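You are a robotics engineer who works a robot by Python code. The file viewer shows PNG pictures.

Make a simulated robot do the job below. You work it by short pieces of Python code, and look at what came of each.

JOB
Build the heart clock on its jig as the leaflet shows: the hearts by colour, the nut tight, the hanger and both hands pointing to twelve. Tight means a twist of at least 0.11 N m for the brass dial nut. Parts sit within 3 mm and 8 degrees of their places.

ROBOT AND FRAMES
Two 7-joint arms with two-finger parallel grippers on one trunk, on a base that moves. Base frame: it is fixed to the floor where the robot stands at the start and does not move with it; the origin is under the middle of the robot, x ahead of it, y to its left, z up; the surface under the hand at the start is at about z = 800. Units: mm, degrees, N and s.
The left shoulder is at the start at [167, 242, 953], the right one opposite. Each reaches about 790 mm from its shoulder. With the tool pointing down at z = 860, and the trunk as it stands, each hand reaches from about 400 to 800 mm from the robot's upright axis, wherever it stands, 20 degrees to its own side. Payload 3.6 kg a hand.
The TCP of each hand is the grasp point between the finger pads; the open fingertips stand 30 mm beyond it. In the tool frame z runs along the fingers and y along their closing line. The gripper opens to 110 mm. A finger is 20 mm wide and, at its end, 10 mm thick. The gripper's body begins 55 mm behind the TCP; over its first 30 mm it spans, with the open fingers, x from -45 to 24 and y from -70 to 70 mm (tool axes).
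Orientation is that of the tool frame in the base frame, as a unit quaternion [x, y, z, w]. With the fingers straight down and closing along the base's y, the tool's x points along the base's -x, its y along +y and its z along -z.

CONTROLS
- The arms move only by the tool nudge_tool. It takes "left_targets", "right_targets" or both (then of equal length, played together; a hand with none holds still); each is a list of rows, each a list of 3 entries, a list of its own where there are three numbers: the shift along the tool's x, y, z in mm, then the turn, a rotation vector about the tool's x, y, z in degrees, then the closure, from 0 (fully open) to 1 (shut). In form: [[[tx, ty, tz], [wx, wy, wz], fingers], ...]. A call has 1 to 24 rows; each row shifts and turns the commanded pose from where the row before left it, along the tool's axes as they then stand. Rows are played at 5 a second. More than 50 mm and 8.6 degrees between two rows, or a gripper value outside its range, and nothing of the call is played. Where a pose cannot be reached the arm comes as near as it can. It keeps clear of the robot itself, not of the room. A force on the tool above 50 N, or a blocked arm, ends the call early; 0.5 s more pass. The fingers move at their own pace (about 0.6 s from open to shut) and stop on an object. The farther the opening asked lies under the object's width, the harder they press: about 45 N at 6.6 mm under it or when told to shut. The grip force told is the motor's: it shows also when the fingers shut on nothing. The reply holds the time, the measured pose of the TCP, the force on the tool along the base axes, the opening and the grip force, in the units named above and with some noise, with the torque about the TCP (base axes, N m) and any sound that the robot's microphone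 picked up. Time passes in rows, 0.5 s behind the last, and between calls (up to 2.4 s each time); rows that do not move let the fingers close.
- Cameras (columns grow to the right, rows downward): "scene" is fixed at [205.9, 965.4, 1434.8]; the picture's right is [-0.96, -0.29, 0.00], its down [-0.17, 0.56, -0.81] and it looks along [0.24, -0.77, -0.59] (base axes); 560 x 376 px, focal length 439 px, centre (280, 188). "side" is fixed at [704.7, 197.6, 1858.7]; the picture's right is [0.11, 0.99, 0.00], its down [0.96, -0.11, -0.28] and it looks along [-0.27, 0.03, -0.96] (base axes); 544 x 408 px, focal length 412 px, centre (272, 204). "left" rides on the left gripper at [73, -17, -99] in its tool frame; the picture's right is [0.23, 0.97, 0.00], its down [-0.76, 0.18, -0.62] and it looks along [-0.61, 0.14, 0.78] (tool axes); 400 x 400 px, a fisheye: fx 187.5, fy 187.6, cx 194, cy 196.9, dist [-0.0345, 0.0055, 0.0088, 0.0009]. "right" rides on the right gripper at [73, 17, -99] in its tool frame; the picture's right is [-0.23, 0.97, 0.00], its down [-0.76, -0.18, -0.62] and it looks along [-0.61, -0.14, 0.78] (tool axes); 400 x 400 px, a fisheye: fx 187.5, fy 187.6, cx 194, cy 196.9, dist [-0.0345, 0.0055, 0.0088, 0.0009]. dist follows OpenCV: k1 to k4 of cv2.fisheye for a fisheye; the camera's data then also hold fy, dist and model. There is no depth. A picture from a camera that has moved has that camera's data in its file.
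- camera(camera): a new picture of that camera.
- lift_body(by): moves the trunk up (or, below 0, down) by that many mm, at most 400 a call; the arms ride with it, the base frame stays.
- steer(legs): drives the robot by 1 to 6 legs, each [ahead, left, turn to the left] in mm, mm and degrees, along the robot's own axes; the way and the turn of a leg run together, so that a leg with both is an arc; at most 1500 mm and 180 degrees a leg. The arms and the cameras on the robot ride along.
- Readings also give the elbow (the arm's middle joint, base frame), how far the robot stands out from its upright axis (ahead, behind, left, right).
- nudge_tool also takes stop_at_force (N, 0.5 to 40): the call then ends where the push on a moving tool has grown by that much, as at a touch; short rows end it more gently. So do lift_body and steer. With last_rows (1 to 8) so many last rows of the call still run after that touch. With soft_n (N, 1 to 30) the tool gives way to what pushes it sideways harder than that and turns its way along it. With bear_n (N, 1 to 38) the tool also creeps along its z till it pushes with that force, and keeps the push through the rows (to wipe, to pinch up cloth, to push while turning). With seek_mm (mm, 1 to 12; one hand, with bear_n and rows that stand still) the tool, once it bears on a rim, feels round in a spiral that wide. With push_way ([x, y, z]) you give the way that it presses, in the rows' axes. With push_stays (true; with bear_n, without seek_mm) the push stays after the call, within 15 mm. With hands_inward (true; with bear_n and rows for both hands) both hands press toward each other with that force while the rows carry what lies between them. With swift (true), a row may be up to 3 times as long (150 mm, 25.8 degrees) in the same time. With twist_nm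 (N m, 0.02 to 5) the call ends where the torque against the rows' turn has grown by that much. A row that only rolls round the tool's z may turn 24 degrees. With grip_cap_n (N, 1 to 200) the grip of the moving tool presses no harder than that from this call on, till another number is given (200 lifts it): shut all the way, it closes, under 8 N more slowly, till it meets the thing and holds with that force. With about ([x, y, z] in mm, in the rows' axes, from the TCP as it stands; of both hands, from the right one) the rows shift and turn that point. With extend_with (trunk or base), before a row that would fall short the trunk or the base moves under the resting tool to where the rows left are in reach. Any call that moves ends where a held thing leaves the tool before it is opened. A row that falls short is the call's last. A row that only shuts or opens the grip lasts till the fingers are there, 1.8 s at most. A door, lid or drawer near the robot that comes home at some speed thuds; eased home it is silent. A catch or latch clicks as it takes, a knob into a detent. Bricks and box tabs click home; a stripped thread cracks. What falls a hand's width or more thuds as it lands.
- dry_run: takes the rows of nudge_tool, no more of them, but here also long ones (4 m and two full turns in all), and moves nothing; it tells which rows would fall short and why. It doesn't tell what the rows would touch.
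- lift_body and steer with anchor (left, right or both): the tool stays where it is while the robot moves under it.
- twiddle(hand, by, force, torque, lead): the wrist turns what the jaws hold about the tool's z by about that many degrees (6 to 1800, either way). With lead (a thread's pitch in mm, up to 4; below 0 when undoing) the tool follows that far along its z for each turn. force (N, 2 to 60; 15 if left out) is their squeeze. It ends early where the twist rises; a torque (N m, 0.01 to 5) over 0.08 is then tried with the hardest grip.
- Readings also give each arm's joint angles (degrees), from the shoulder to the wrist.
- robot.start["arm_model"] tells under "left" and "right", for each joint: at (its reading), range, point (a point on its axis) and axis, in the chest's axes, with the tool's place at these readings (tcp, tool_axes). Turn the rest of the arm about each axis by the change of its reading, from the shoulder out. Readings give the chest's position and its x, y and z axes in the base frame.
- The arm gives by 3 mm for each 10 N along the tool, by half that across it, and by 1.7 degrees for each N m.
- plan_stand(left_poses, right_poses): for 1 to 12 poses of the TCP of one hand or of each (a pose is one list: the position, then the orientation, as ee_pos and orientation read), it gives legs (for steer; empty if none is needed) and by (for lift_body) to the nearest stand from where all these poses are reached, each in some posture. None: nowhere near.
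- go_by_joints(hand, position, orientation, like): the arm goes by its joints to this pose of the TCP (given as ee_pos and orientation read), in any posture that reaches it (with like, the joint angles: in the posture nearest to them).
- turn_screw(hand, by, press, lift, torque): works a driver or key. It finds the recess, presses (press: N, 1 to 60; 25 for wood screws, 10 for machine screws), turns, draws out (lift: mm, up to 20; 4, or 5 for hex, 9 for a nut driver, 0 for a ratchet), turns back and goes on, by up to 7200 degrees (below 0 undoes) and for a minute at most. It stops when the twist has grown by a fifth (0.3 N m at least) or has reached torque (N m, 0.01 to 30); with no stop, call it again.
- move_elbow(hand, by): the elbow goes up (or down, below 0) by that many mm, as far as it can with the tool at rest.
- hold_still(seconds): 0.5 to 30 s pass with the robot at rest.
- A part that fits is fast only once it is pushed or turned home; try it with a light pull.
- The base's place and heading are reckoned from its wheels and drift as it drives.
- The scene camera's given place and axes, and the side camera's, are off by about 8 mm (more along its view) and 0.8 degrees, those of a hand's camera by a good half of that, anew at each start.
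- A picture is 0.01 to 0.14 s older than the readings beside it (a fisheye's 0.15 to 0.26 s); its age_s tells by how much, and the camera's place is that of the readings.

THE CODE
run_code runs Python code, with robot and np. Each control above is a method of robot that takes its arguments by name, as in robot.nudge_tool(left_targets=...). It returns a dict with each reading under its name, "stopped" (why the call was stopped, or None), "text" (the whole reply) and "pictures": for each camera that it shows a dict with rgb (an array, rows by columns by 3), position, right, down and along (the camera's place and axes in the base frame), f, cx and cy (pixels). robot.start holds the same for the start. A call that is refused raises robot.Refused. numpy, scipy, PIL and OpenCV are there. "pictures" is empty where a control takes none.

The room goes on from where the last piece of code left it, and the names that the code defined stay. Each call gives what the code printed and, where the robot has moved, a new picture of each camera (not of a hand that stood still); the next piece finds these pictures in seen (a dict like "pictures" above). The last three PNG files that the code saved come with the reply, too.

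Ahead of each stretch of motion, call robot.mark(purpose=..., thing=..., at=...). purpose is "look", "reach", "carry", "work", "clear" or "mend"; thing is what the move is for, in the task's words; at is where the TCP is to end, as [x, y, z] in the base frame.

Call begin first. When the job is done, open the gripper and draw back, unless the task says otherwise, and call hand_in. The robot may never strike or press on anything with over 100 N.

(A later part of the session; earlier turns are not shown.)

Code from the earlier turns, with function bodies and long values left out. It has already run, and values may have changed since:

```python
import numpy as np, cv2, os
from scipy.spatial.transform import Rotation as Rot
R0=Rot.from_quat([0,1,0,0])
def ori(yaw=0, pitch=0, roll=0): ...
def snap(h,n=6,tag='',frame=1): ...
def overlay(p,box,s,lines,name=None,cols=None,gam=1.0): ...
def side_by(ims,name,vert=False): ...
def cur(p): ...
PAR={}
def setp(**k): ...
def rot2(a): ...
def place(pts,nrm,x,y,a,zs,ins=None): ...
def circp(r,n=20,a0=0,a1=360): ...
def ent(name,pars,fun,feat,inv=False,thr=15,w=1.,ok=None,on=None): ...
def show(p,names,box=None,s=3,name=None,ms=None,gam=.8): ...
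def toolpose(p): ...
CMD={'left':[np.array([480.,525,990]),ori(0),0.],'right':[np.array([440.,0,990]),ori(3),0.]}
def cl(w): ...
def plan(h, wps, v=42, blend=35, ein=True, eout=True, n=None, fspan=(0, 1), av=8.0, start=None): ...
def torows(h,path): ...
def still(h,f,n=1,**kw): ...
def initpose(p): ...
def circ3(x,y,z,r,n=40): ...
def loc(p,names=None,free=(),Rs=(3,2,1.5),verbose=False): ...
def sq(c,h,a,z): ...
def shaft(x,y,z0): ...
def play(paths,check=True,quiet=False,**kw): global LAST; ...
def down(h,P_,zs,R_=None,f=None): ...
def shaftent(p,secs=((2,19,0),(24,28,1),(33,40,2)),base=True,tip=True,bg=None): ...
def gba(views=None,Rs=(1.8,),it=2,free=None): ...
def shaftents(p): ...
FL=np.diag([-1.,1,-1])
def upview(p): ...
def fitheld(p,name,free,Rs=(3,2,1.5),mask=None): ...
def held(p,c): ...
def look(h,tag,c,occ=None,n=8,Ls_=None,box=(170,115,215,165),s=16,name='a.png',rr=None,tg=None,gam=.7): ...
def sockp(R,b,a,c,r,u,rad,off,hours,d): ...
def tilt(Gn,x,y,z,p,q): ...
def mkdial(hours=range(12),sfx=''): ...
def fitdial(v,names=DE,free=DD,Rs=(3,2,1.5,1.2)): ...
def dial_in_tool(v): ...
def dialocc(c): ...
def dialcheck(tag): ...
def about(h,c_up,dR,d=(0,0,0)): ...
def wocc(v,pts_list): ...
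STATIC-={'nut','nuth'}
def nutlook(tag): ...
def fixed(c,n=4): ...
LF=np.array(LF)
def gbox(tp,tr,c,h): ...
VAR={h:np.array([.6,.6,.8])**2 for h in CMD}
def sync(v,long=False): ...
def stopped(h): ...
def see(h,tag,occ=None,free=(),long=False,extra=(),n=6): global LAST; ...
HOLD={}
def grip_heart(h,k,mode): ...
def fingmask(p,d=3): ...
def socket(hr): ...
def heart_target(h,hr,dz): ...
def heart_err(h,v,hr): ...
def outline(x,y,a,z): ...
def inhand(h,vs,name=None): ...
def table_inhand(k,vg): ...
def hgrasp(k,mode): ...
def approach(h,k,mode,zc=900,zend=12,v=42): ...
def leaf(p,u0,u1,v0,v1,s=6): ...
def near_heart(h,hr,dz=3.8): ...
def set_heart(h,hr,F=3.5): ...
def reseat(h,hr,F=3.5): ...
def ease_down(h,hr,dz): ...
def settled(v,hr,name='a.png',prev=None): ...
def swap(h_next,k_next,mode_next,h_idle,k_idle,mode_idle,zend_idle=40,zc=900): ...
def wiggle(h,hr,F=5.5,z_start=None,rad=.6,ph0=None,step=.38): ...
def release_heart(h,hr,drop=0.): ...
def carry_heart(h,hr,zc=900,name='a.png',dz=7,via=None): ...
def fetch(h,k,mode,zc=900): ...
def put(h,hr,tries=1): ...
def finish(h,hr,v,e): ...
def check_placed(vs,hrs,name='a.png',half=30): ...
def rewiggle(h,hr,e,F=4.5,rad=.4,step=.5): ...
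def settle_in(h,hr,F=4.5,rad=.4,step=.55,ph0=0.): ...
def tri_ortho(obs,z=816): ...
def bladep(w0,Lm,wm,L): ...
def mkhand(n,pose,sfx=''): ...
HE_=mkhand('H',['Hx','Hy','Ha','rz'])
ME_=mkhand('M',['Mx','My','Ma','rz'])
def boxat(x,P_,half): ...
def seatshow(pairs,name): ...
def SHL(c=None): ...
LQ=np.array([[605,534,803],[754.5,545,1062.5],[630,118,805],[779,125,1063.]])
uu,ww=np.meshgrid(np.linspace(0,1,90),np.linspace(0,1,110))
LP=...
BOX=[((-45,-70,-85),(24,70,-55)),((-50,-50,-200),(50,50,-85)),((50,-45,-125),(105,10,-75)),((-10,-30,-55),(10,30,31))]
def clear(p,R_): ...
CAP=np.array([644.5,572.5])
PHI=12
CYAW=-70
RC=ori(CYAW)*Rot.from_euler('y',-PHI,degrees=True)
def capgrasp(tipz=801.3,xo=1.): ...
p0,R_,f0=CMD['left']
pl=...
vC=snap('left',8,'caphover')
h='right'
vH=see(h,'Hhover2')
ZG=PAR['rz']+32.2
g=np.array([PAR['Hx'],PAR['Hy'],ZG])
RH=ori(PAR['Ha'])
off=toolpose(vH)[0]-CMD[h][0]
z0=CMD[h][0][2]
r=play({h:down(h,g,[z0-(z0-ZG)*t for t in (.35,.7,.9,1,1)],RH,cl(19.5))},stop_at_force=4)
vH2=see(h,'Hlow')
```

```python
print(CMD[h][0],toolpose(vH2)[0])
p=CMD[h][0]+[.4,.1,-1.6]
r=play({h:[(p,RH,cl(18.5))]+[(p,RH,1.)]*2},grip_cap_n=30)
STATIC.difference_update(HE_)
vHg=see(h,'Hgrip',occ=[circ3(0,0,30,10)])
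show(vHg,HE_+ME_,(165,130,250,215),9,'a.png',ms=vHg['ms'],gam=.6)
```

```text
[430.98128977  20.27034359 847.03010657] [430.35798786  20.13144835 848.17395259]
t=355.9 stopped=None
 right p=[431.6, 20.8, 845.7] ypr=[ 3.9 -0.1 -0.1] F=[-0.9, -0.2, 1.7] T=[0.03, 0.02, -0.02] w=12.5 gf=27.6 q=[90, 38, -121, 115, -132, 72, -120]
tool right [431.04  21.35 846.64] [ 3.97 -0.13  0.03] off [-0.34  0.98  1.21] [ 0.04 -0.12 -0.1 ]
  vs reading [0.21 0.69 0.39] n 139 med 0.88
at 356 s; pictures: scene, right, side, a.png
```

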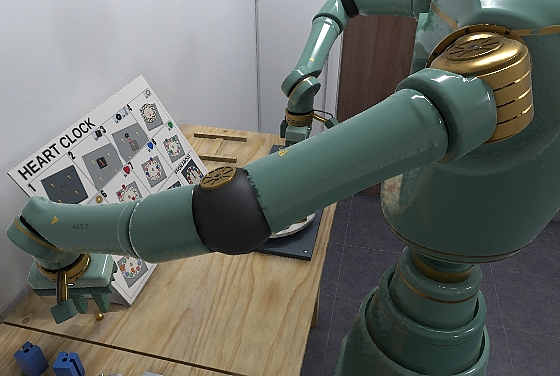

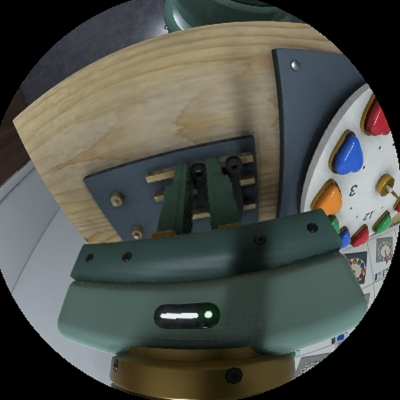

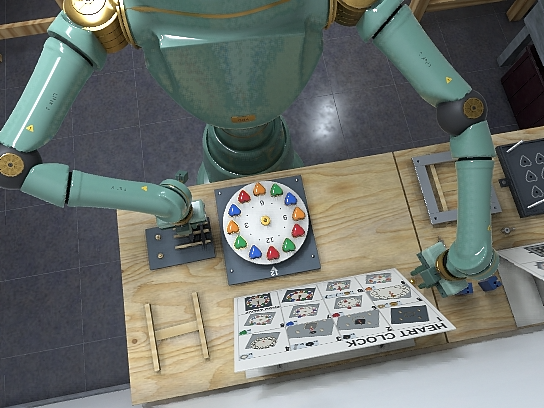

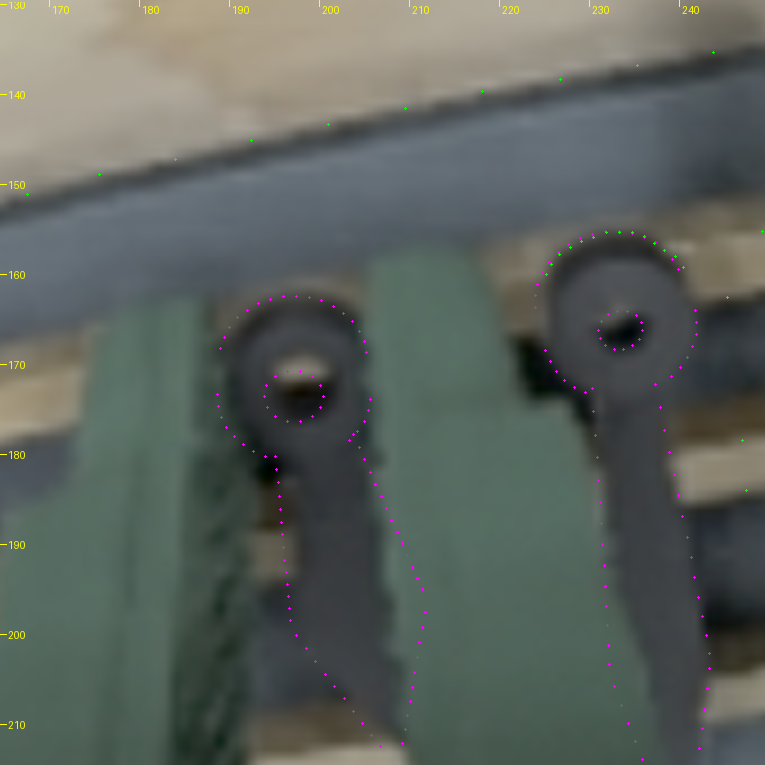

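```python
tp,tr=toolpose(vHg)
setp(Kx=(0.,.5),Ky=(0.,.3),Ka=(0.,1.5),Kz=(-32.0,.3))
HK=mkhand('H',['Kx','Ky','Ka','Kz'],'k')
BR=[.5,.5,-1.]
setp(Sx=(449.7,.8),Sy=(219.6,.8),Nr=(11.9,.3),Nz=(848.3,.3),Pz=(867.0,.6),Pr=(1.7,.2))
ent('NUT',['Sx','Sy','Nz','Nr'],lambda x,y,z,r:place(*circp(r,36),x,y,0,[840.5,z]),BR,thr=20,w=.8)
STATIC.add('NUT')
setp(Dx=(449.7,.6),Dy=(219.6,.6))
HOLD[h]=dict(k='H',w=r[h+'_grip_width'])
def hand_target(zb,yaw=None):
    ya=(PAR['Da'] if yaw is None else yaw)-PAR['Ka']; c=np.array([PAR['Sx'],PAR['Sy']])-rot2(ya)@[PAR['Kx'],PAR['Ky']]
    return np.r_[c,zb-PAR['Kz']],ya
g,ya=hand_target(872.5,4.3); p0=CMD[h][0]
robot.mark(purpose='carry',thing='hour hand',at=[g[0],g[1],882])
pth=plan(h,[((p0[0],p0[1],914),),((g[0],g[1],914),ori(ya)),(g,)],v=38,blend=[35,12])
r=play({h:pth+[pth[-1]]}); assert not r['stopped'] and abs(r[h+'_grip_width']-HOLD[h]['w'])<1
def hocc(n='H'):
    L=PAR[n+'L']; return [np.vstack([circ3(0,0,z,9) for z in (25,33)]),np.array([[-s,y,z] for s in (0,L+3) for y in (-8,8) for z in (29,33)],float)]
v=see(h,'Habove',occ=hocc(),free=['Dx','Dy','Sx','Sy'],long=True)
side_by([show(v,['NUT','De'],(160,125,240,215),9,ms=v['ms'],gam=.7),show(upview(v),HK,(160,125,240,215),9,gam=.7)],'a.png')
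```

```text
t=358.4 stopped=None
 right p=[448.5, 221.9, 903.5] ypr=[ 3.9 -0.1 -0.1] F=[0.5, 0.1, -0.5] T=[0.01, 0.01, -0.07] w=12.5 gf=26.6 q=[92, 6, -110, 96, -121, 83, -115]
tool right [448.62 221.17 903.56] [ 4.08 -0.13 -0.08] off [-1.08  1.57 -0.94] [-0.07 -0.13 -0.22]
  vs reading [ 0.92 -0.07  0.12] n 327 med 0.52
Dx=449.83±0.15, Dy=220.07±0.17, Sx=450.41±0.24, Sy=219.70±0.28
at 358 s; pictures: scene, right, side, a.png
```

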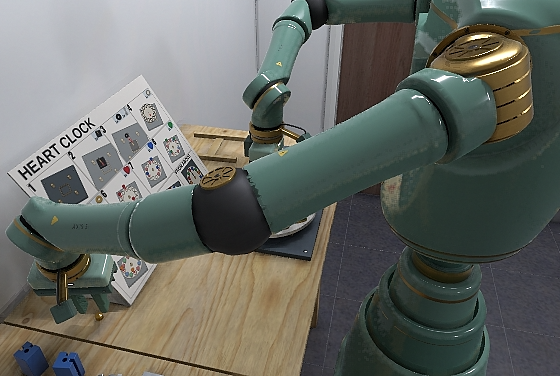

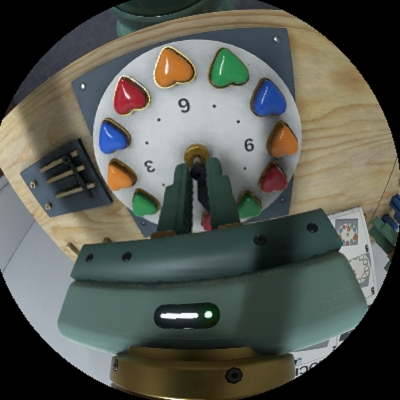

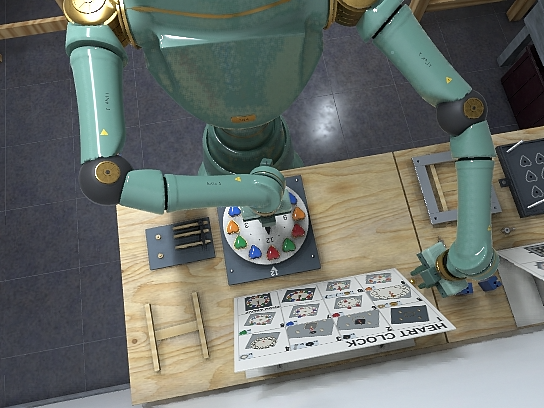

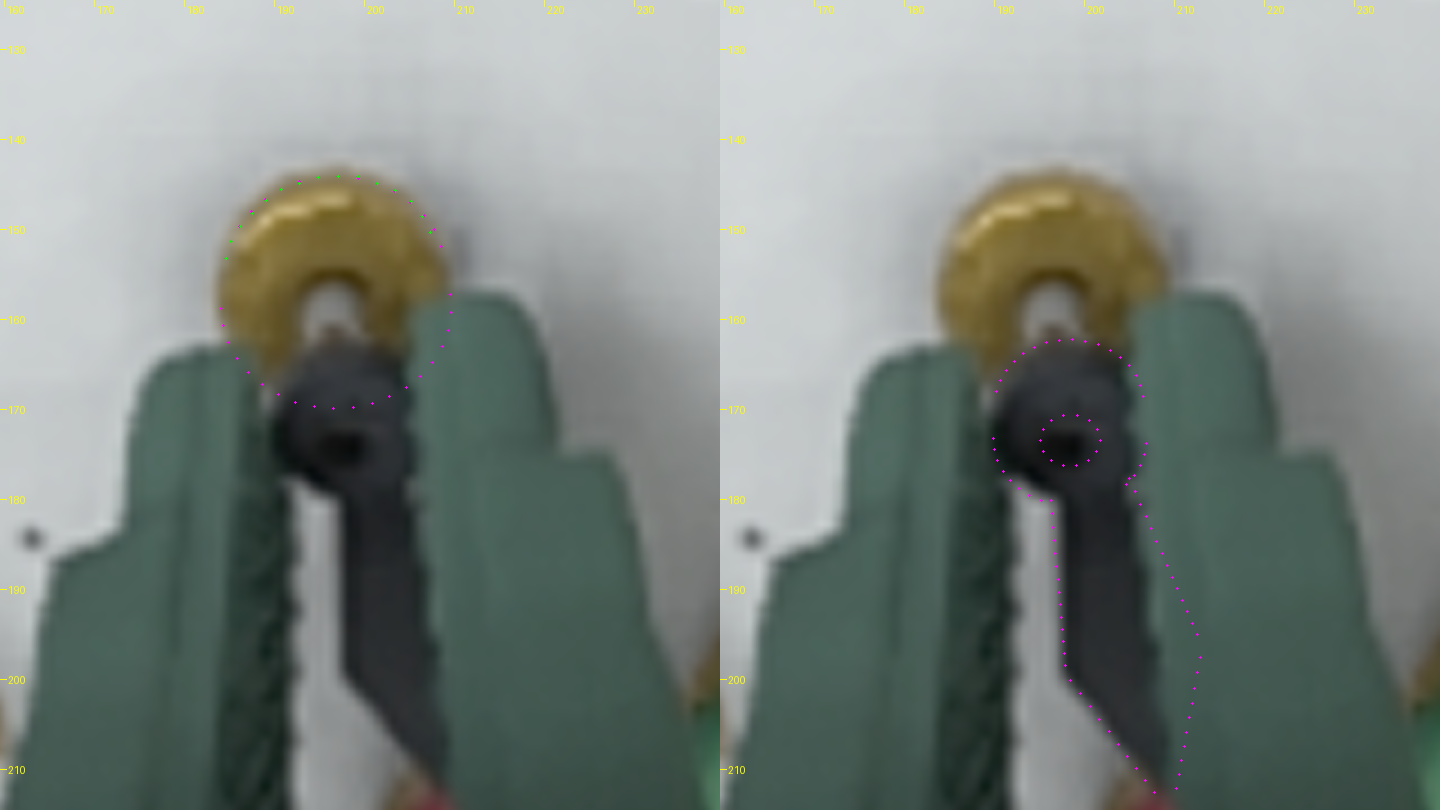

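```python
def zoomg(x,box,s,curves,gam=.5,up=False):
    return overlay(cur(upview(x)) if up else cur(x),box,s,curves,gam=gam)
def borec(n='H',r=None): return [circ3(PAR['Kx'],PAR['Ky'],PAR['Kz']+PAR[n+'h'],r or PAR[n+'b']),circ3(PAR['Kx'],PAR['Ky'],PAR['Kz']+PAR[n+'h'],PAR[n+'r']),circ3(PAR['Kx'],PAR['Ky'],PAR['Kz'],PAR[n+'r'])]
PAR['Hh']=5.5; PAR['Hb']=3.0; PAR['Ky']=-.3
B=(182,140,214,186)
side_by([zoomg(vHg,B,16,borec(),.45,True),zoomg(v,B,16,borec(),.45,True),zoomg(v,B,16,SHL((449.8,219.8)),.8)],'a.png')
```

```text
at 358 s; pictures: a.png
```

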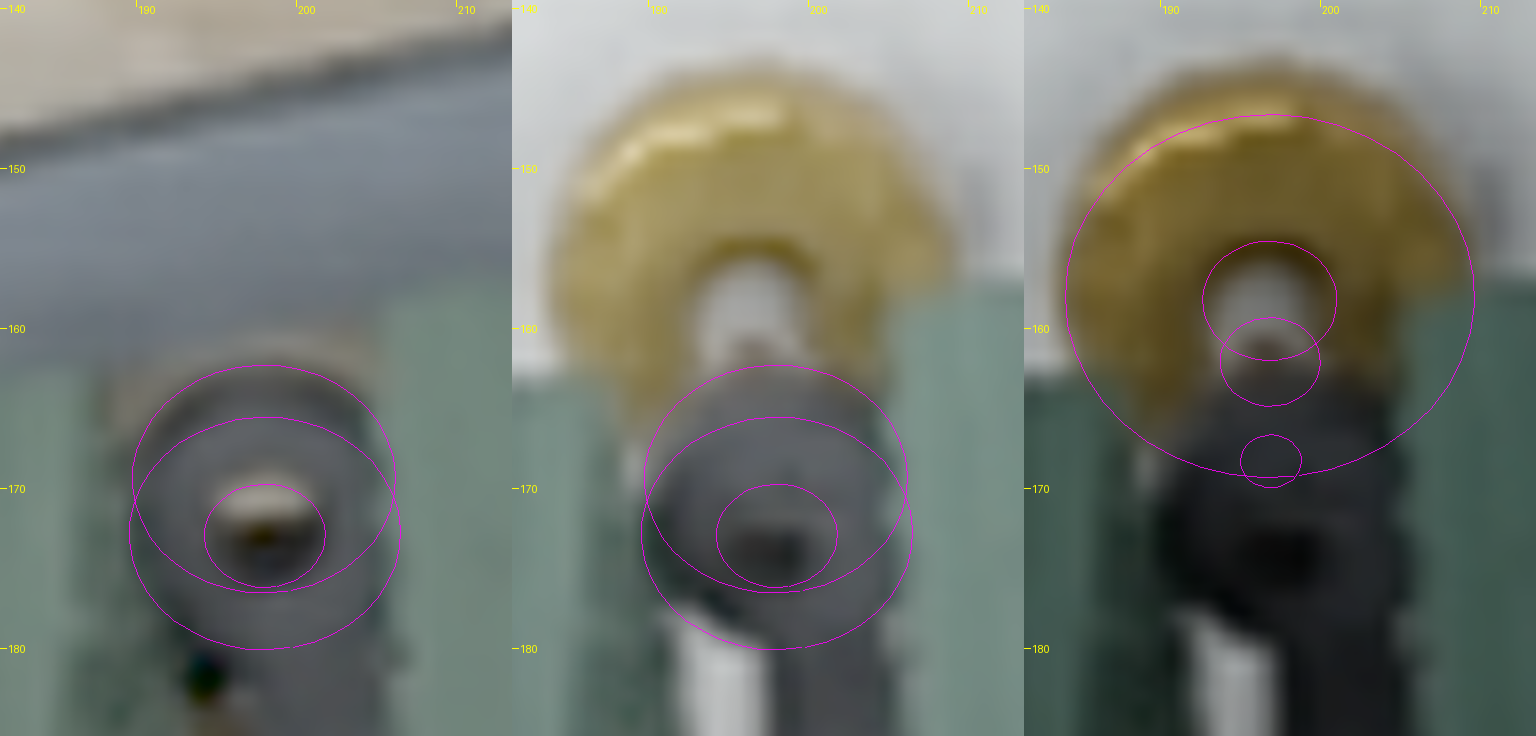

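```python
PAR['Kx']=-.2; PAR['Ky']=-.45; setp(Sx=(449.6,.8),Sy=(219.5,.8))
def hand_err(v):
    w=held(v,[PAR['Kx'],PAR['Ky'],PAR['Kz']]); ya=(toolpose(v)[1]*R0.inv()).as_euler('ZYX',degrees=True)[0]+PAR['Ka']
    e=w[:2]-[PAR['Sx'],PAR['Sy']]; print('hub bottom z %.2f'%w[2],'err',e.round(2),'yaw',round(ya,2)); return np.r_[e,w[2]],ya
hand_err(v); off=toolpose(v)[0]-CMD[h][0]; print(off); CMD[h][0]=CMD[h][0]+off*.3
g,ya=hand_target(858.5,4.3)
zs=np.array([870.5,869,867.5,865.5,862.5,860,858.8,858.5])-PAR['Kz']
r=play({h:down(h,g,zs,ori(ya))},stop_at_force=2.5)
if r['stopped']: stopped(h)
STATIC.discard('NUT')
v=see(h,'Hpin',occ=hocc()); hand_err(v)
side_by([zoomg(v,(182,146,214,192),16,[],.6),zoomg(v,(182,146,214,192),16,borec(),.45,True),zoomg(v,(182,146,214,192),16,SHL((PAR['Sx'],PAR['Sy'])),.6)],'a.png')
```

```text
hub bottom z 871.56 err [-1.07  1.17] yaw 4.08
[-1.02019548  1.48688451 -0.88928117]
t=360.6 stopped=None
 right p=[449.2, 220.7, 889.6] ypr=[ 4.5  0.  -0.1] F=[0.7, -1.3, -0.9] T=[-0.03, -0.05, 0.01] w=12.5 gf=26.7 q=[91, 5, -111, 94, -121, 82, -116]
tool right [449.63 220.93 890.35] [ 4.6  -0.07 -0.08] off [-0.14  0.97 -0.15] [-0.07 -0.08  0.3 ]
  vs reading [1.14 0.85 0.52] n 298 med 0.49
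hub bottom z 858.35 err [-0.09  0.93] yaw 4.6
at 361 s; pictures: scene, right, side, a.png
```

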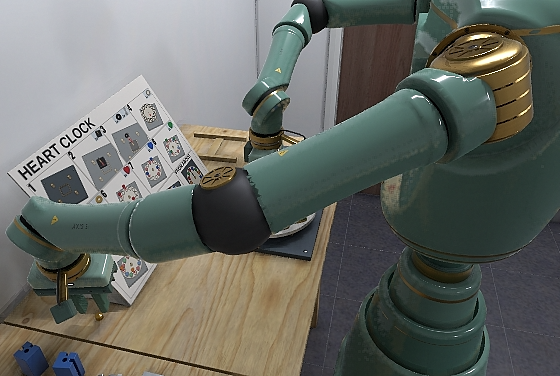

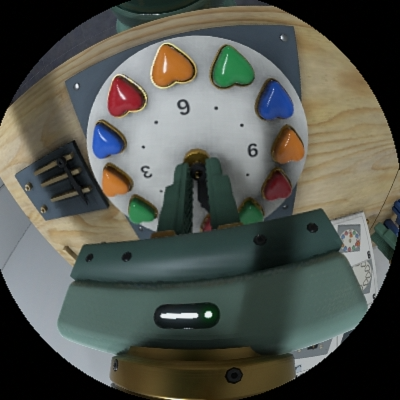

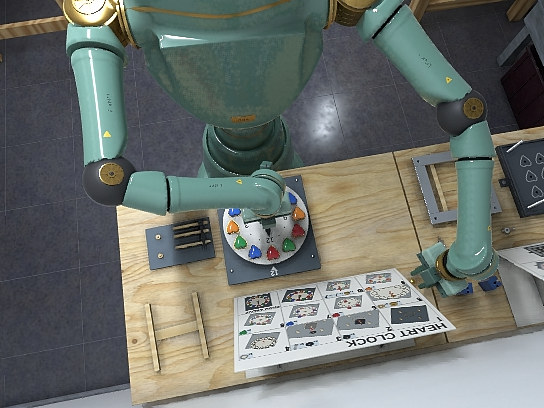

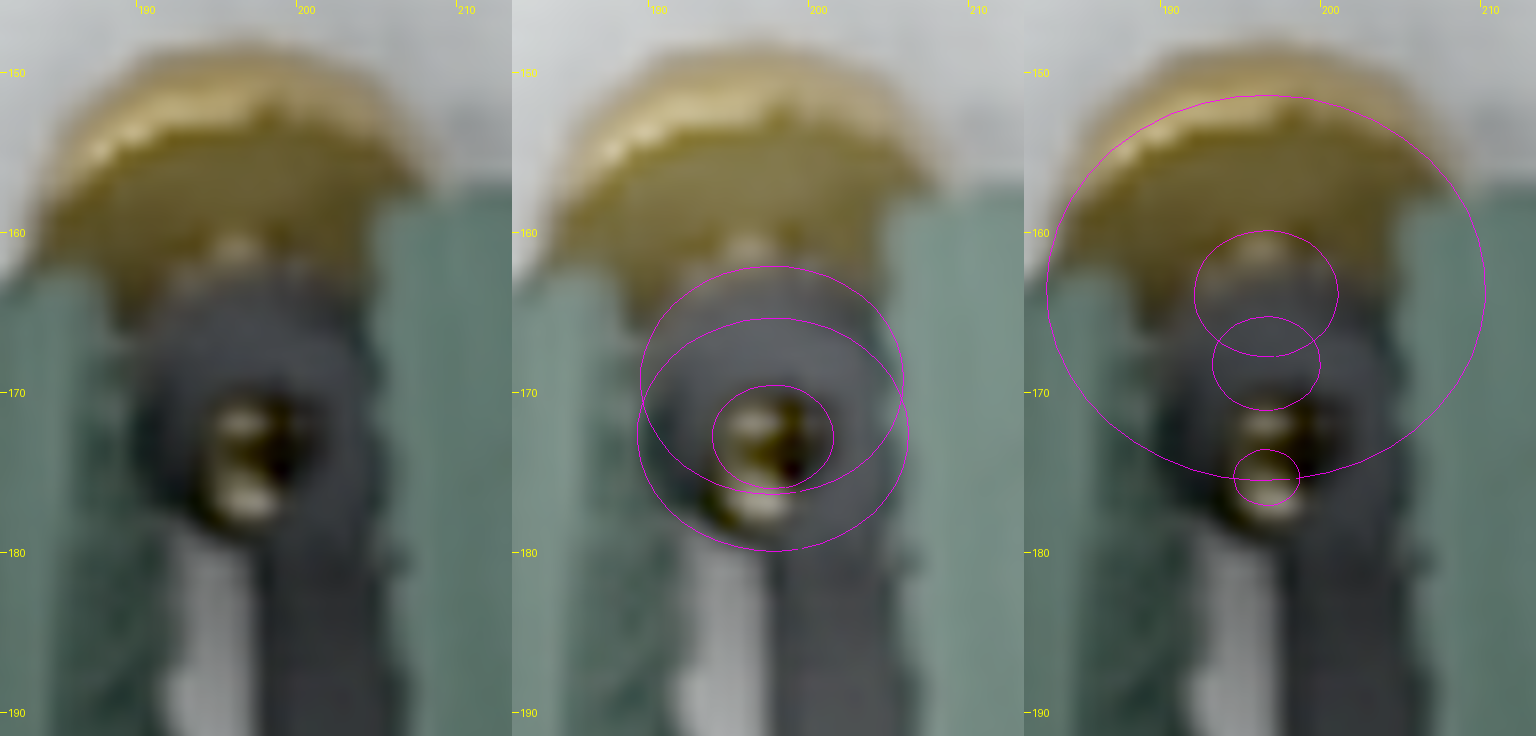

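```python
off=toolpose(v)[0]-CMD[h][0]; print(off); CMD[h][0]=CMD[h][0]+off*[.5,.7,.3]
g,ya=hand_target(850,4.3)
robot.mark(purpose='work',thing='hour hand',at=list(g))
zs=np.array([858,857.2,856.4,855.7,855,854.3,853.5,852.6,851.6,850.6,849.6,848.6,847.6])-PAR['Kz']
r=play({h:down(h,g,zs,ori(ya))},stop_at_force=5)
if r['stopped']: stopped(h)
v=see(h,'Hon',occ=hocc()); hand_err(v)
def threeup(v,n='H',name='a.png',B=(182,146,214,192)): side_by([zoomg(v,B,16,[],.6),zoomg(v,B,16,borec(n),.45,True),zoomg(v,B,16,SHL((PAR['Sx'],PAR['Sy'])),.6)],name)
threeup(v)
```

```text
[-0.10719607  0.75047338 -0.11195797]
t=363.0 stopped=stopped in row 9 (right hand): the force on the tool changed by as much as was asked; the commanded pose now lies on the row's line, as far along as the tool got
 right p=[450.2, 220.7, 887.4] ypr=[4.5 0.  0. ] F=[0.0, 0.8, 2.0] T=[0.04, -0.01, -0.01] w=12.5 gf=26.9 q=[90, 5, -111, 94, -122, 81, -116]
tool right [449.72 220.52 888.59] [ 4.61 -0.1  -0.03] off [-0.05  0.55  1.19] [-0.02 -0.1   0.31]
  vs reading [0.32 0.34 0.82] n 299 med 0.49
hub bottom z 856.59 err [0.02 0.54] yaw 4.61
at 363 s; pictures: scene, side, a.png
```

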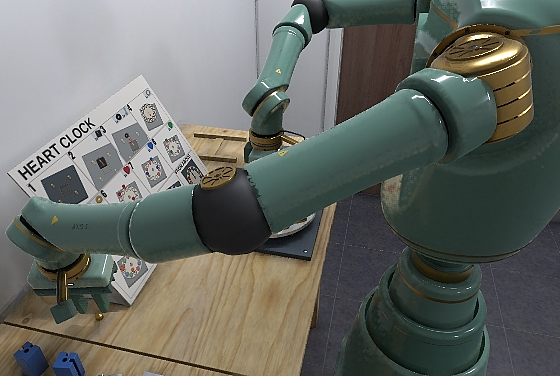

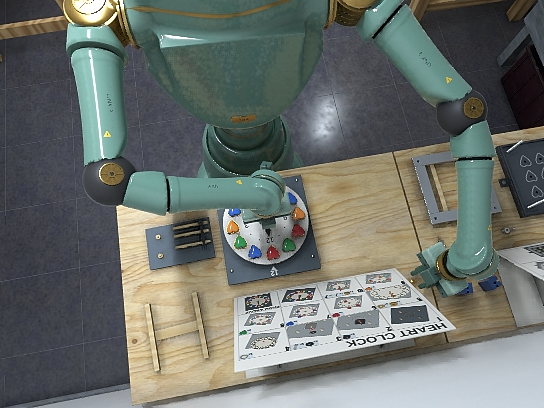

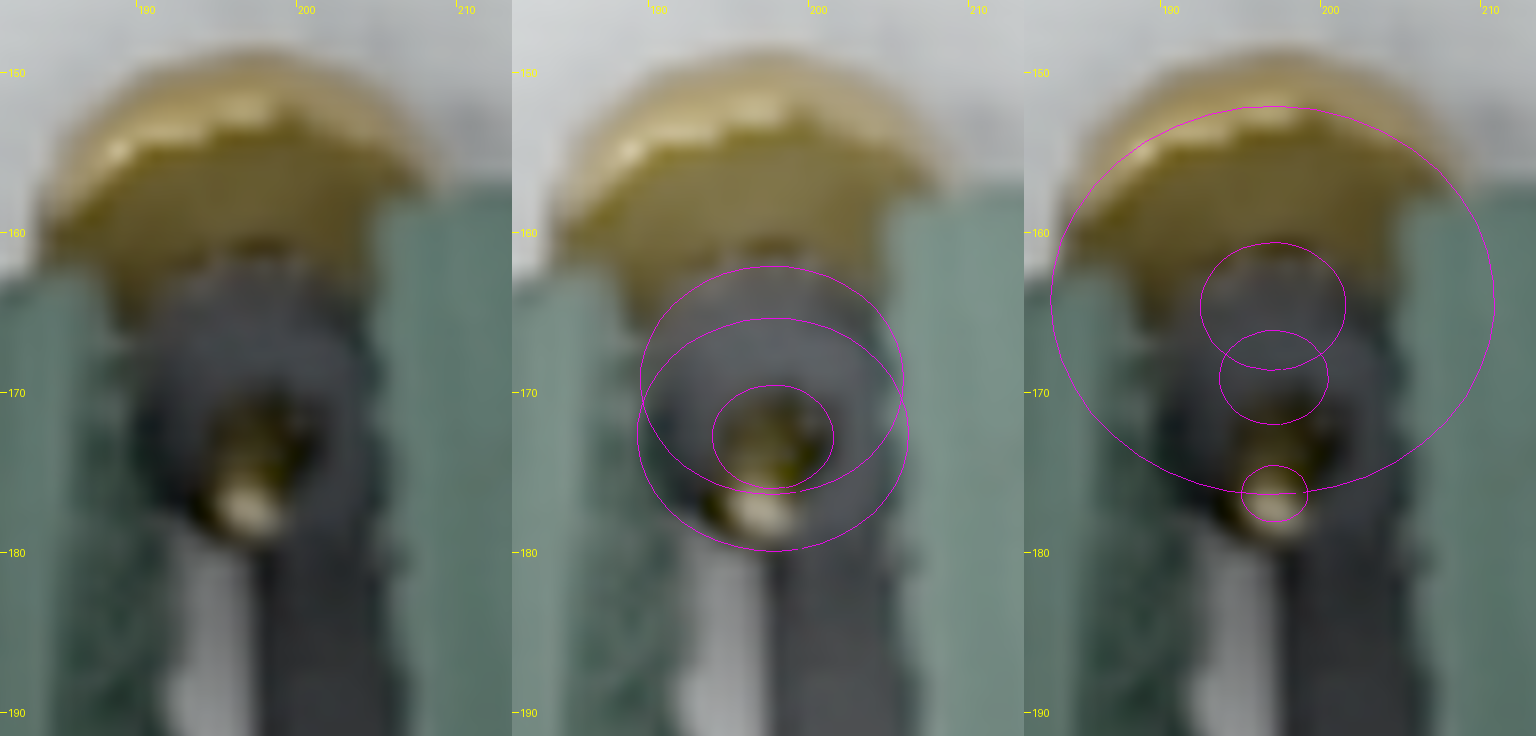

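```python
r=still(h,1.,n=2,bear_n=12,seek_mm=1.5)
print(r['text'][-600:])
stopped(h)
v=see(h,'Hpress',occ=hocc()); hand_err(v); threeup(v)
```

```text
t=365.0 stopped=stopped in row 2 (right hand): it sank and bears again, or is held from two sides; the commanded pose is now the measured one
 right p=[450.8, 220.7, 882.5] ypr=[ 4.5 -0.   0.1] F=[-0.5, -0.6, 1.4] T=[-0.01, 0.02, -0.02] w=12.5 gf=26.9 q=[90, 5, -112, 94, -122, 81, -116]
   ['the right tool went since the first touch: [0.5, 0.0, -0.7]', 'heard: snap']
9.8, 5.0, -111.7, 93.7, -121.6, 80.8, -115.8]
right_elbow: [428.2, -46.1, 1181.7]
right joints allow a turn about the tool's z of: [310.0, -60.0]
the right tool went since the first touch: [0.5, 0.0, -0.7]
trunk travel left (down, up): [-345.0, 418.0]
robot x, y, heading: [58.1, 195.9, -0.1]
stands out: [639.0, 314.0, 500.0, 308.0]
chest position: [97.7, 194.6, 1230.9]
chest axes: [[0.9939, 0.0024, -0.1107], [-0.0025, 1.0, -0.0001], [0.1107, 0.0003, 0.9939]]
heard: snap
stopped in row 2 (right hand): it sank and bears again, or is held from two sides; the commanded pose is now the measured one
tool right [449.93 219.51 882.78] [ 4.62 -0.06  0.02] off [ 0.19 -0.76 -5.64] [ 0.03 -0.03  0.22]
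  vs reading [ 0.15 -0.4  -0.21] n 295 med 0.57
hub bottom z 850.78 err [ 0.19 -0.44] yaw 4.62
at 365 s; pictures: scene, right, side, a.png
```

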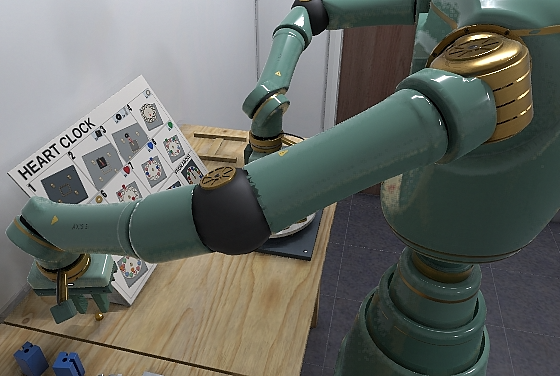

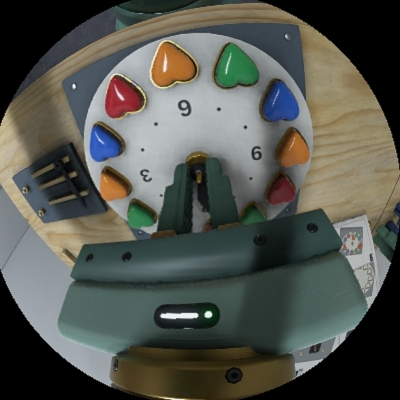

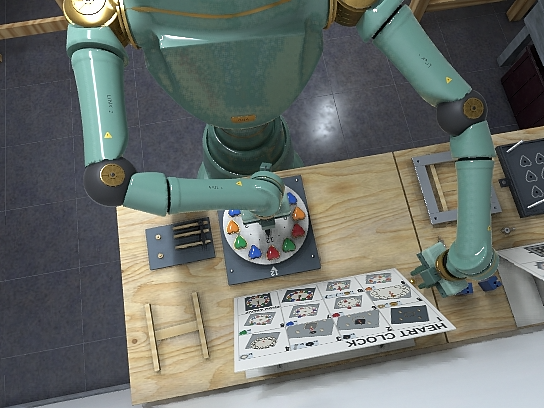

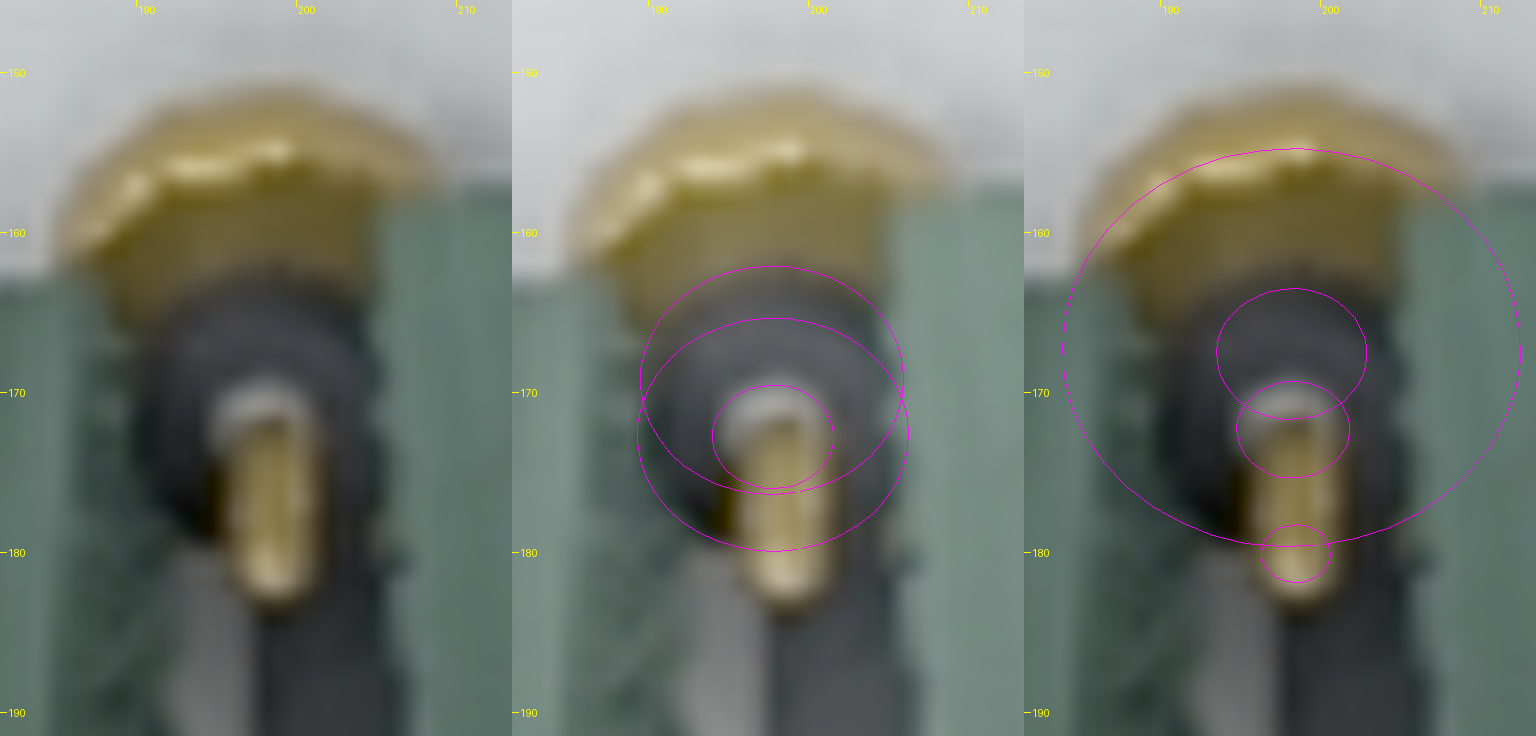

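```python
CMD[h][0]=toolpose(v)[0].copy(); CMD[h][1]=ori(4.6); VAR[h]=np.array([.3,.3,.4])**2
p=CMD[h][0].copy()
robot.mark(purpose='work',thing='hour hand',at=list(p+[0,0,1.3]))
r=play({h:[(p+[0,0,.7],CMD[h][1],1.),(p+[0,0,1.3],CMD[h][1],1.)]+[(p+[0,0,1.3],CMD[h][1],1.)]*3},check=False)
print([l for l in r['text'].split('\n') if 'mean' in l or 'force' in l])
v2=snap(h,6,'Hpull'); v2['occ']=hocc(); loc(v2); v2['off']=True; hand_err(v2)
side_by([zoomg(v,(182,146,214,192),16,[],.6),zoomg(v2,(182,146,214,192),16,[],.6)],'a.png')
```

```text
t=366.0 stopped=None
 right p=[451.1, 220.7, 882.5] ypr=[ 4.5 -0.   0.1] F=[-1.1, -0.9, -2.2] T=[0.01, 0.04, 0.02] w=12.5 gf=26.8 q=[90, 5, -112, 94, -122, 81, -116]
['left_force: [0.4, -0.5, -0.5]', 'left_mean force: [0.35, 0.07, 0.1]', 'left_grip_force: 0.0', 'right_force: [-1.1, -0.9, -2.2]', 'right_mean force: [-1.28, -0.88, -1.65]', 'right_grip_force: 26.8']
tool right [450.04 219.54 882.8 ] [ 4.62 -0.05  0.03] off [ 0.12  0.03 -1.29] [ 0.03 -0.05  0.02]
  vs reading [ 0.03 -0.38 -0.19] n 291 med 0.53
hub bottom z 850.80 err [ 0.31 -0.41] yaw 4.62
at 366 s; pictures: scene, side, a.png
```

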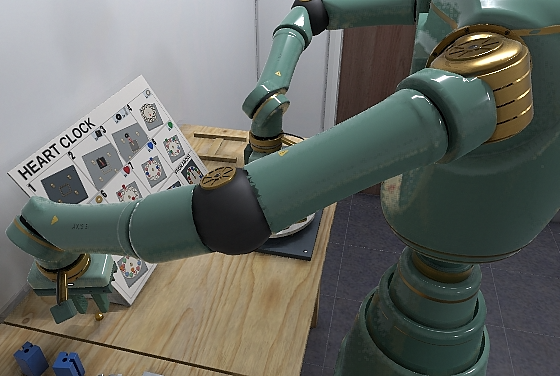

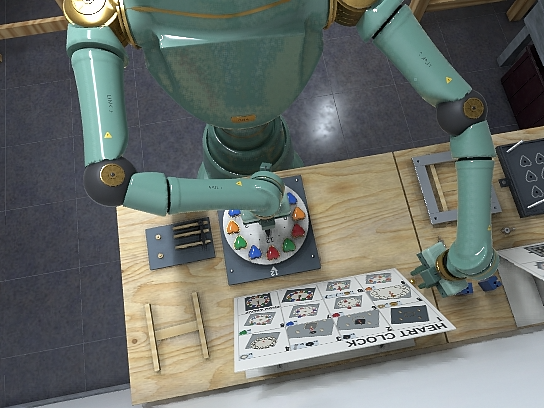

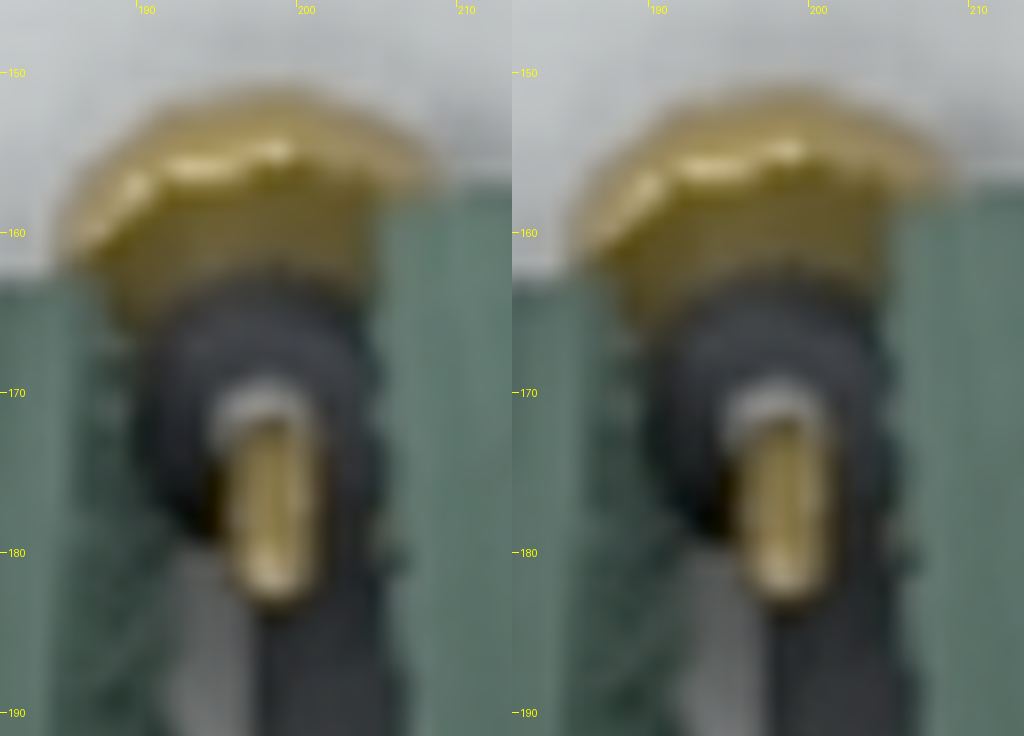

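```python
robot.mark(purpose='clear',thing='hour hand',at=[p[0],p[1],912])
R_=CMD[h][1]
r=play({h:[(p+[0,0,.8],R_,cl(14)),(p+[0,0,.8],R_,cl(21))]},check=False,quiet=True)
vHr=snap(h,6,'Hrel'); loc(vHr); vHr['off']=True
ZG=PAR['rz']+31.7; gM=np.array([PAR['Mx'],PAR['My'],ZG]); RM=ori(PAR['Ma'])
robot.mark(purpose='reach',thing='minute hand',at=list(gM))
pth=plan(h,[((p[0],p[1],p[2]+14),),((p[0],p[1],916),),((gM[0],gM[1],905),RM,cl(22)),(gM+[0,0,13],)],v=40,blend=[0,11,30])
r=play({h:pth+[pth[-1]]}); assert not r['stopped']
vM=see(h,'Mhover',long=True)
setp(Jx=(449.7,1),Jy=(219.4,1),Ja=(4.6,3),Jz=(850.6,.5)); HJ=mkhand('H',['Jx','Jy','Ja','Jz'],'j')
side_by([show(vHr,HJ,(165,130,250,215),8,gam=.7),show(vM,ME_,(160,125,245,210),8,ms=vM['ms'],gam=.6)],'a.png')
```

```text
tool right [449.76 219.41 883.95] [4.64 0.01 0.09] off [-0.16 -0.1   0.36] [0.09 0.02 0.04]
  vs reading [-0.24  0.56  0.26] n 292 med 0.53
t=368.8 stopped=None
 right p=[425.2, 49.0, 857.5] ypr=[ 4.5 -0.   0.1] F=[-0.1, -0.2, 0.2] T=[0.02, -0.02, 0.01] w=21.0 gf=0.1 q=[92, 33, -121, 115, -130, 73, -116]
tool right [426.25  49.65 858.56] [4.54 0.01 0.12] off [-2.63  0.01 -0.54] [0.12 0.02 0.03]
  vs reading [0.66 0.75 1.34] n 146 med 0.71
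at 369 s; pictures: scene, right, side, a.png
```

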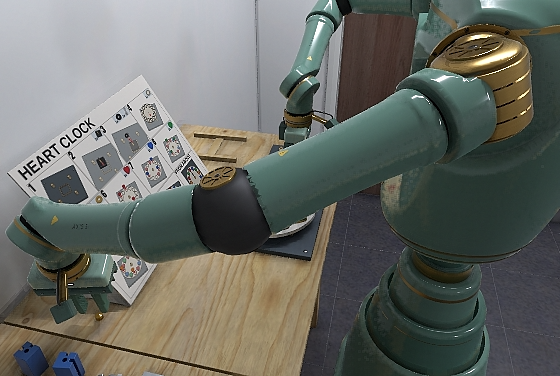

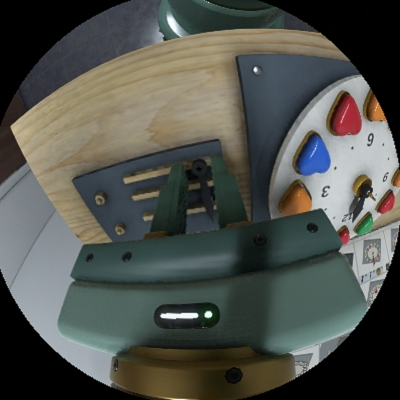

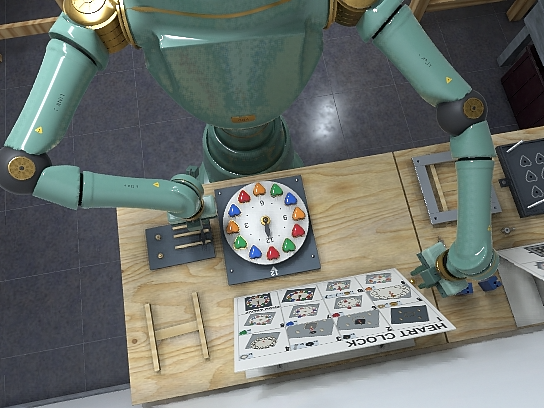

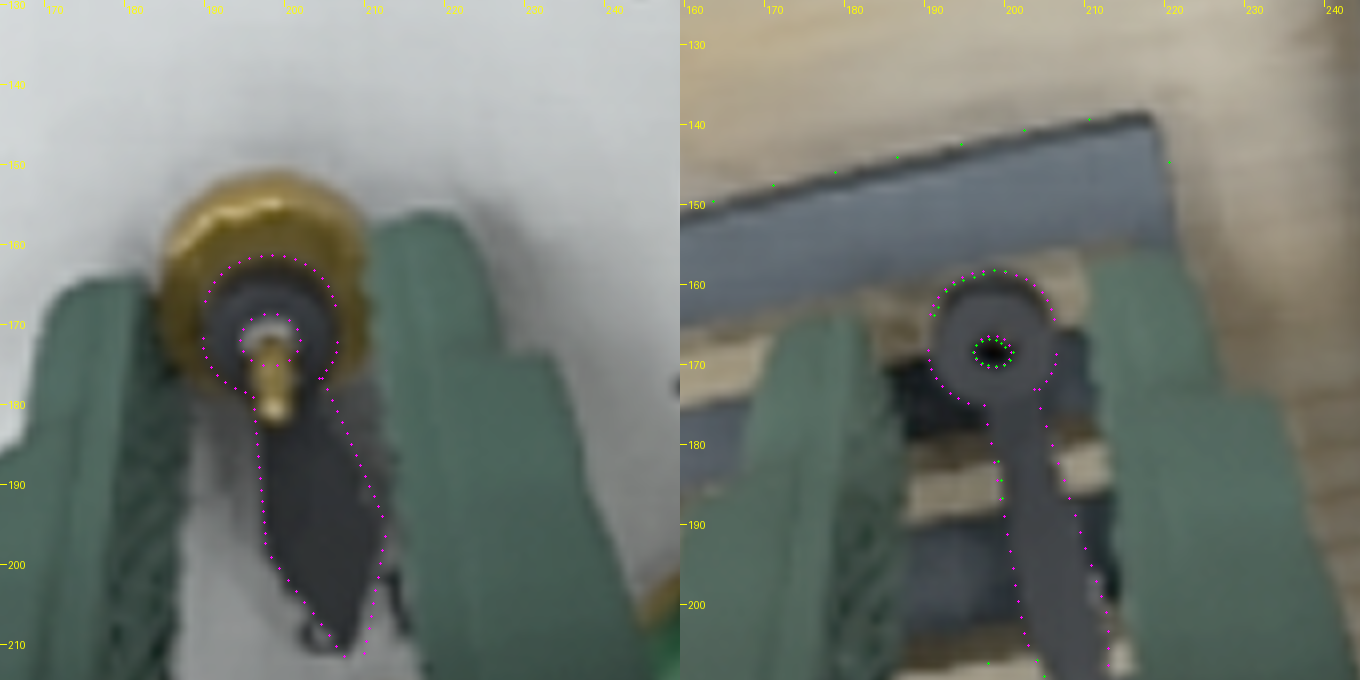

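```python
off=toolpose(vM)[0]-CMD[h][0]; print(off); CMD[h][0]=CMD[h][0]+off*.4
z0=CMD[h][0][2]; gM[2]=846.0
r=play({h:down(h,gM,[z0-(z0-gM[2])*t for t in (.4,.75,.93,1)],RM,cl(20))+[(gM,RM,1.)]*2},grip_cap_n=30)
assert not r['stopped']
STATIC.difference_update(ME_)
vMg=see(h,'Mgrip',occ=hocc('M'))
tp,tr=toolpose(vMg); c=FL@tr.inv().apply(np.array([PAR['Mx'],PAR['My'],PAR['rz']])-tp); print(c)
setp(Kx=(c[0],.5),Ky=(-.4,.3),Ka=(0.,1.5),Kz=(c[2],.3)); PAR['Mh']=5.5
MK=mkhand('M',['Kx','Ky','Ka','Kz'],'k'); HOLD[h]=dict(k='M',w=r[h+'_grip_width'])
side_by([show(upview(vMg),MK,(165,140,235,225),9,gam=.6),zoomg(vMg,(182,146,214,192),16,borec('M'),.45,True)],'a.png')
```

```text
[-2.44786047  0.01071976 -0.47776484]
t=370.8 stopped=None
 right p=[427.3, 50.7, 846.9] ypr=[ 4.6 -0.3 -0. ] F=[1.2, 0.5, 1.3] T=[-0.02, 0.01, 0.03] w=12.9 gf=27.5 q=[90, 33, -122, 114, -131, 72, -116]
tool right [428.75  50.1  847.27] [ 4.7  -0.41 -0.01] off [-0.13  0.47  1.27] [ 0.02 -0.41  0.19]
  vs reading [ 1.35 -0.71  1.08] n 75 med 1.21
[ -0.14686437  -0.47250764 -32.8649916 ]
at 371 s; pictures: scene, right, side, a.png
```

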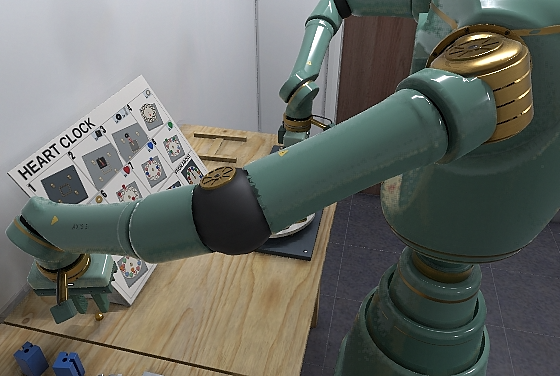

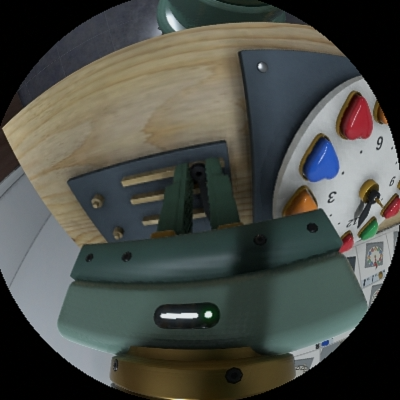

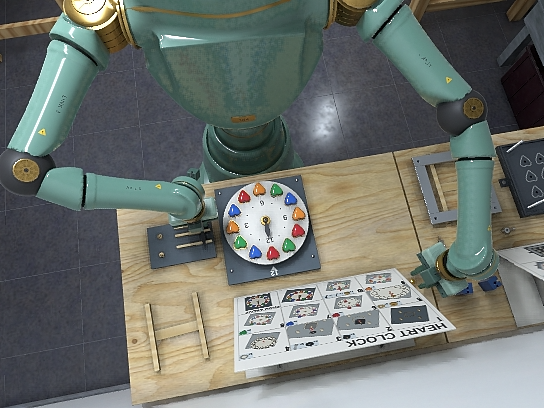

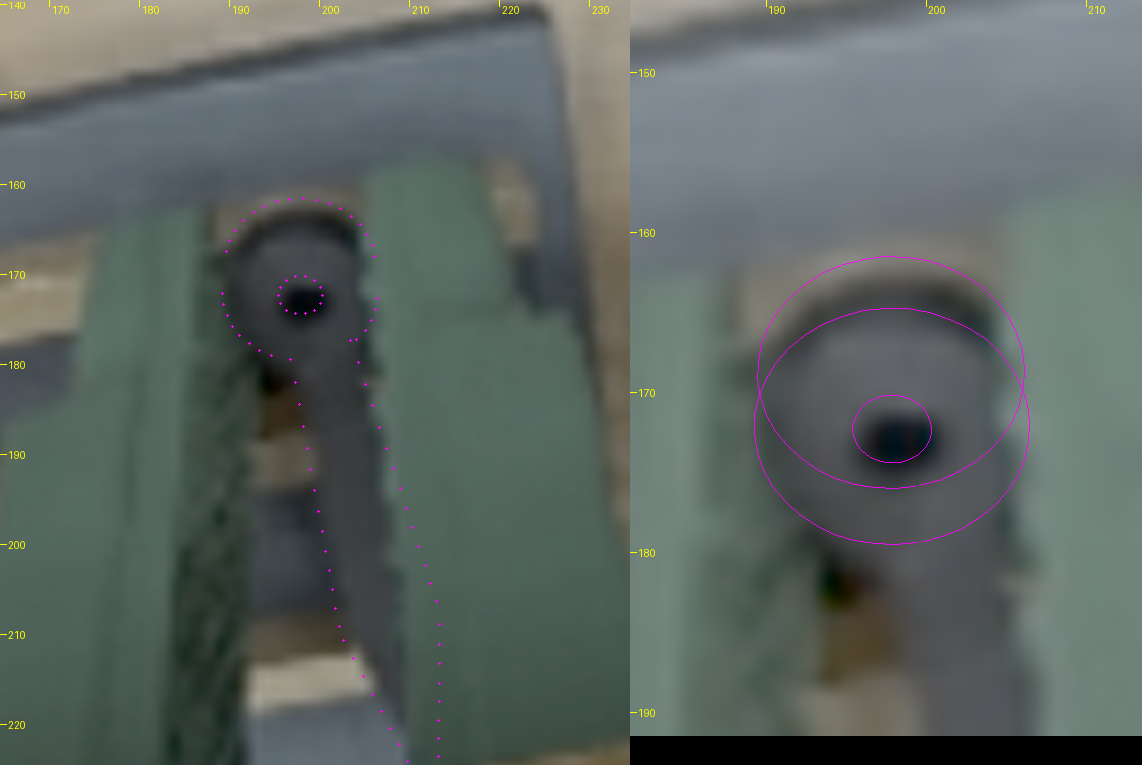

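```python
PAR['Kz']=-32.3; PAR['Kx']=.2; PAR['Ky']=-.2; PAR['Sx']=449.7; PAR['Sy']=219.4
g,ya=hand_target(873.0,4.3); p0=CMD[h][0]
robot.mark(purpose='carry',thing='minute hand',at=[g[0],g[1],888.5])
pth=plan(h,[((p0[0],p0[1],915),),((g[0],g[1],915),ori(ya)),(g,)],v=38,blend=[35,12])
r=play({h:pth+[pth[-1]]}); assert not r['stopped'] and abs(r[h+'_grip_width']-HOLD[h]['w'])<1
v=see(h,'Mabove',occ=hocc('M'),long=True); hand_err(v)
def SHL(c=None):
    c=(PAR['Dx'],PAR['Dy']) if c is None else c
    return [circ3(c[0],c[1],z,r) for z,r in [(848.3,11.9),(850.7,6.9),(856.2,6.9),(856.2,2.9),(868,1.7)]]
threeup(v,'M',B=(182,140,214,186))
```

```text
t=373.0 stopped=None
 right p=[450.8, 219.5, 903.0] ypr=[4.  0.1 0.2] F=[-0.1, 0.4, 0.9] T=[0.0, -0.03, -0.03] w=12.9 gf=27.3 q=[92, 6, -111, 95, -120, 82, -116]
tool right [450.66 220.05 905.46] [4.24 0.04 0.06] off [1.18 0.46 0.16] [ 0.06  0.04 -0.06]
  vs reading [0.82 0.36 2.12] n 248 med 0.81
hub bottom z 873.16 err [1.15 0.5 ] yaw 4.24
at 373 s; pictures: scene, right, side, a.png
```

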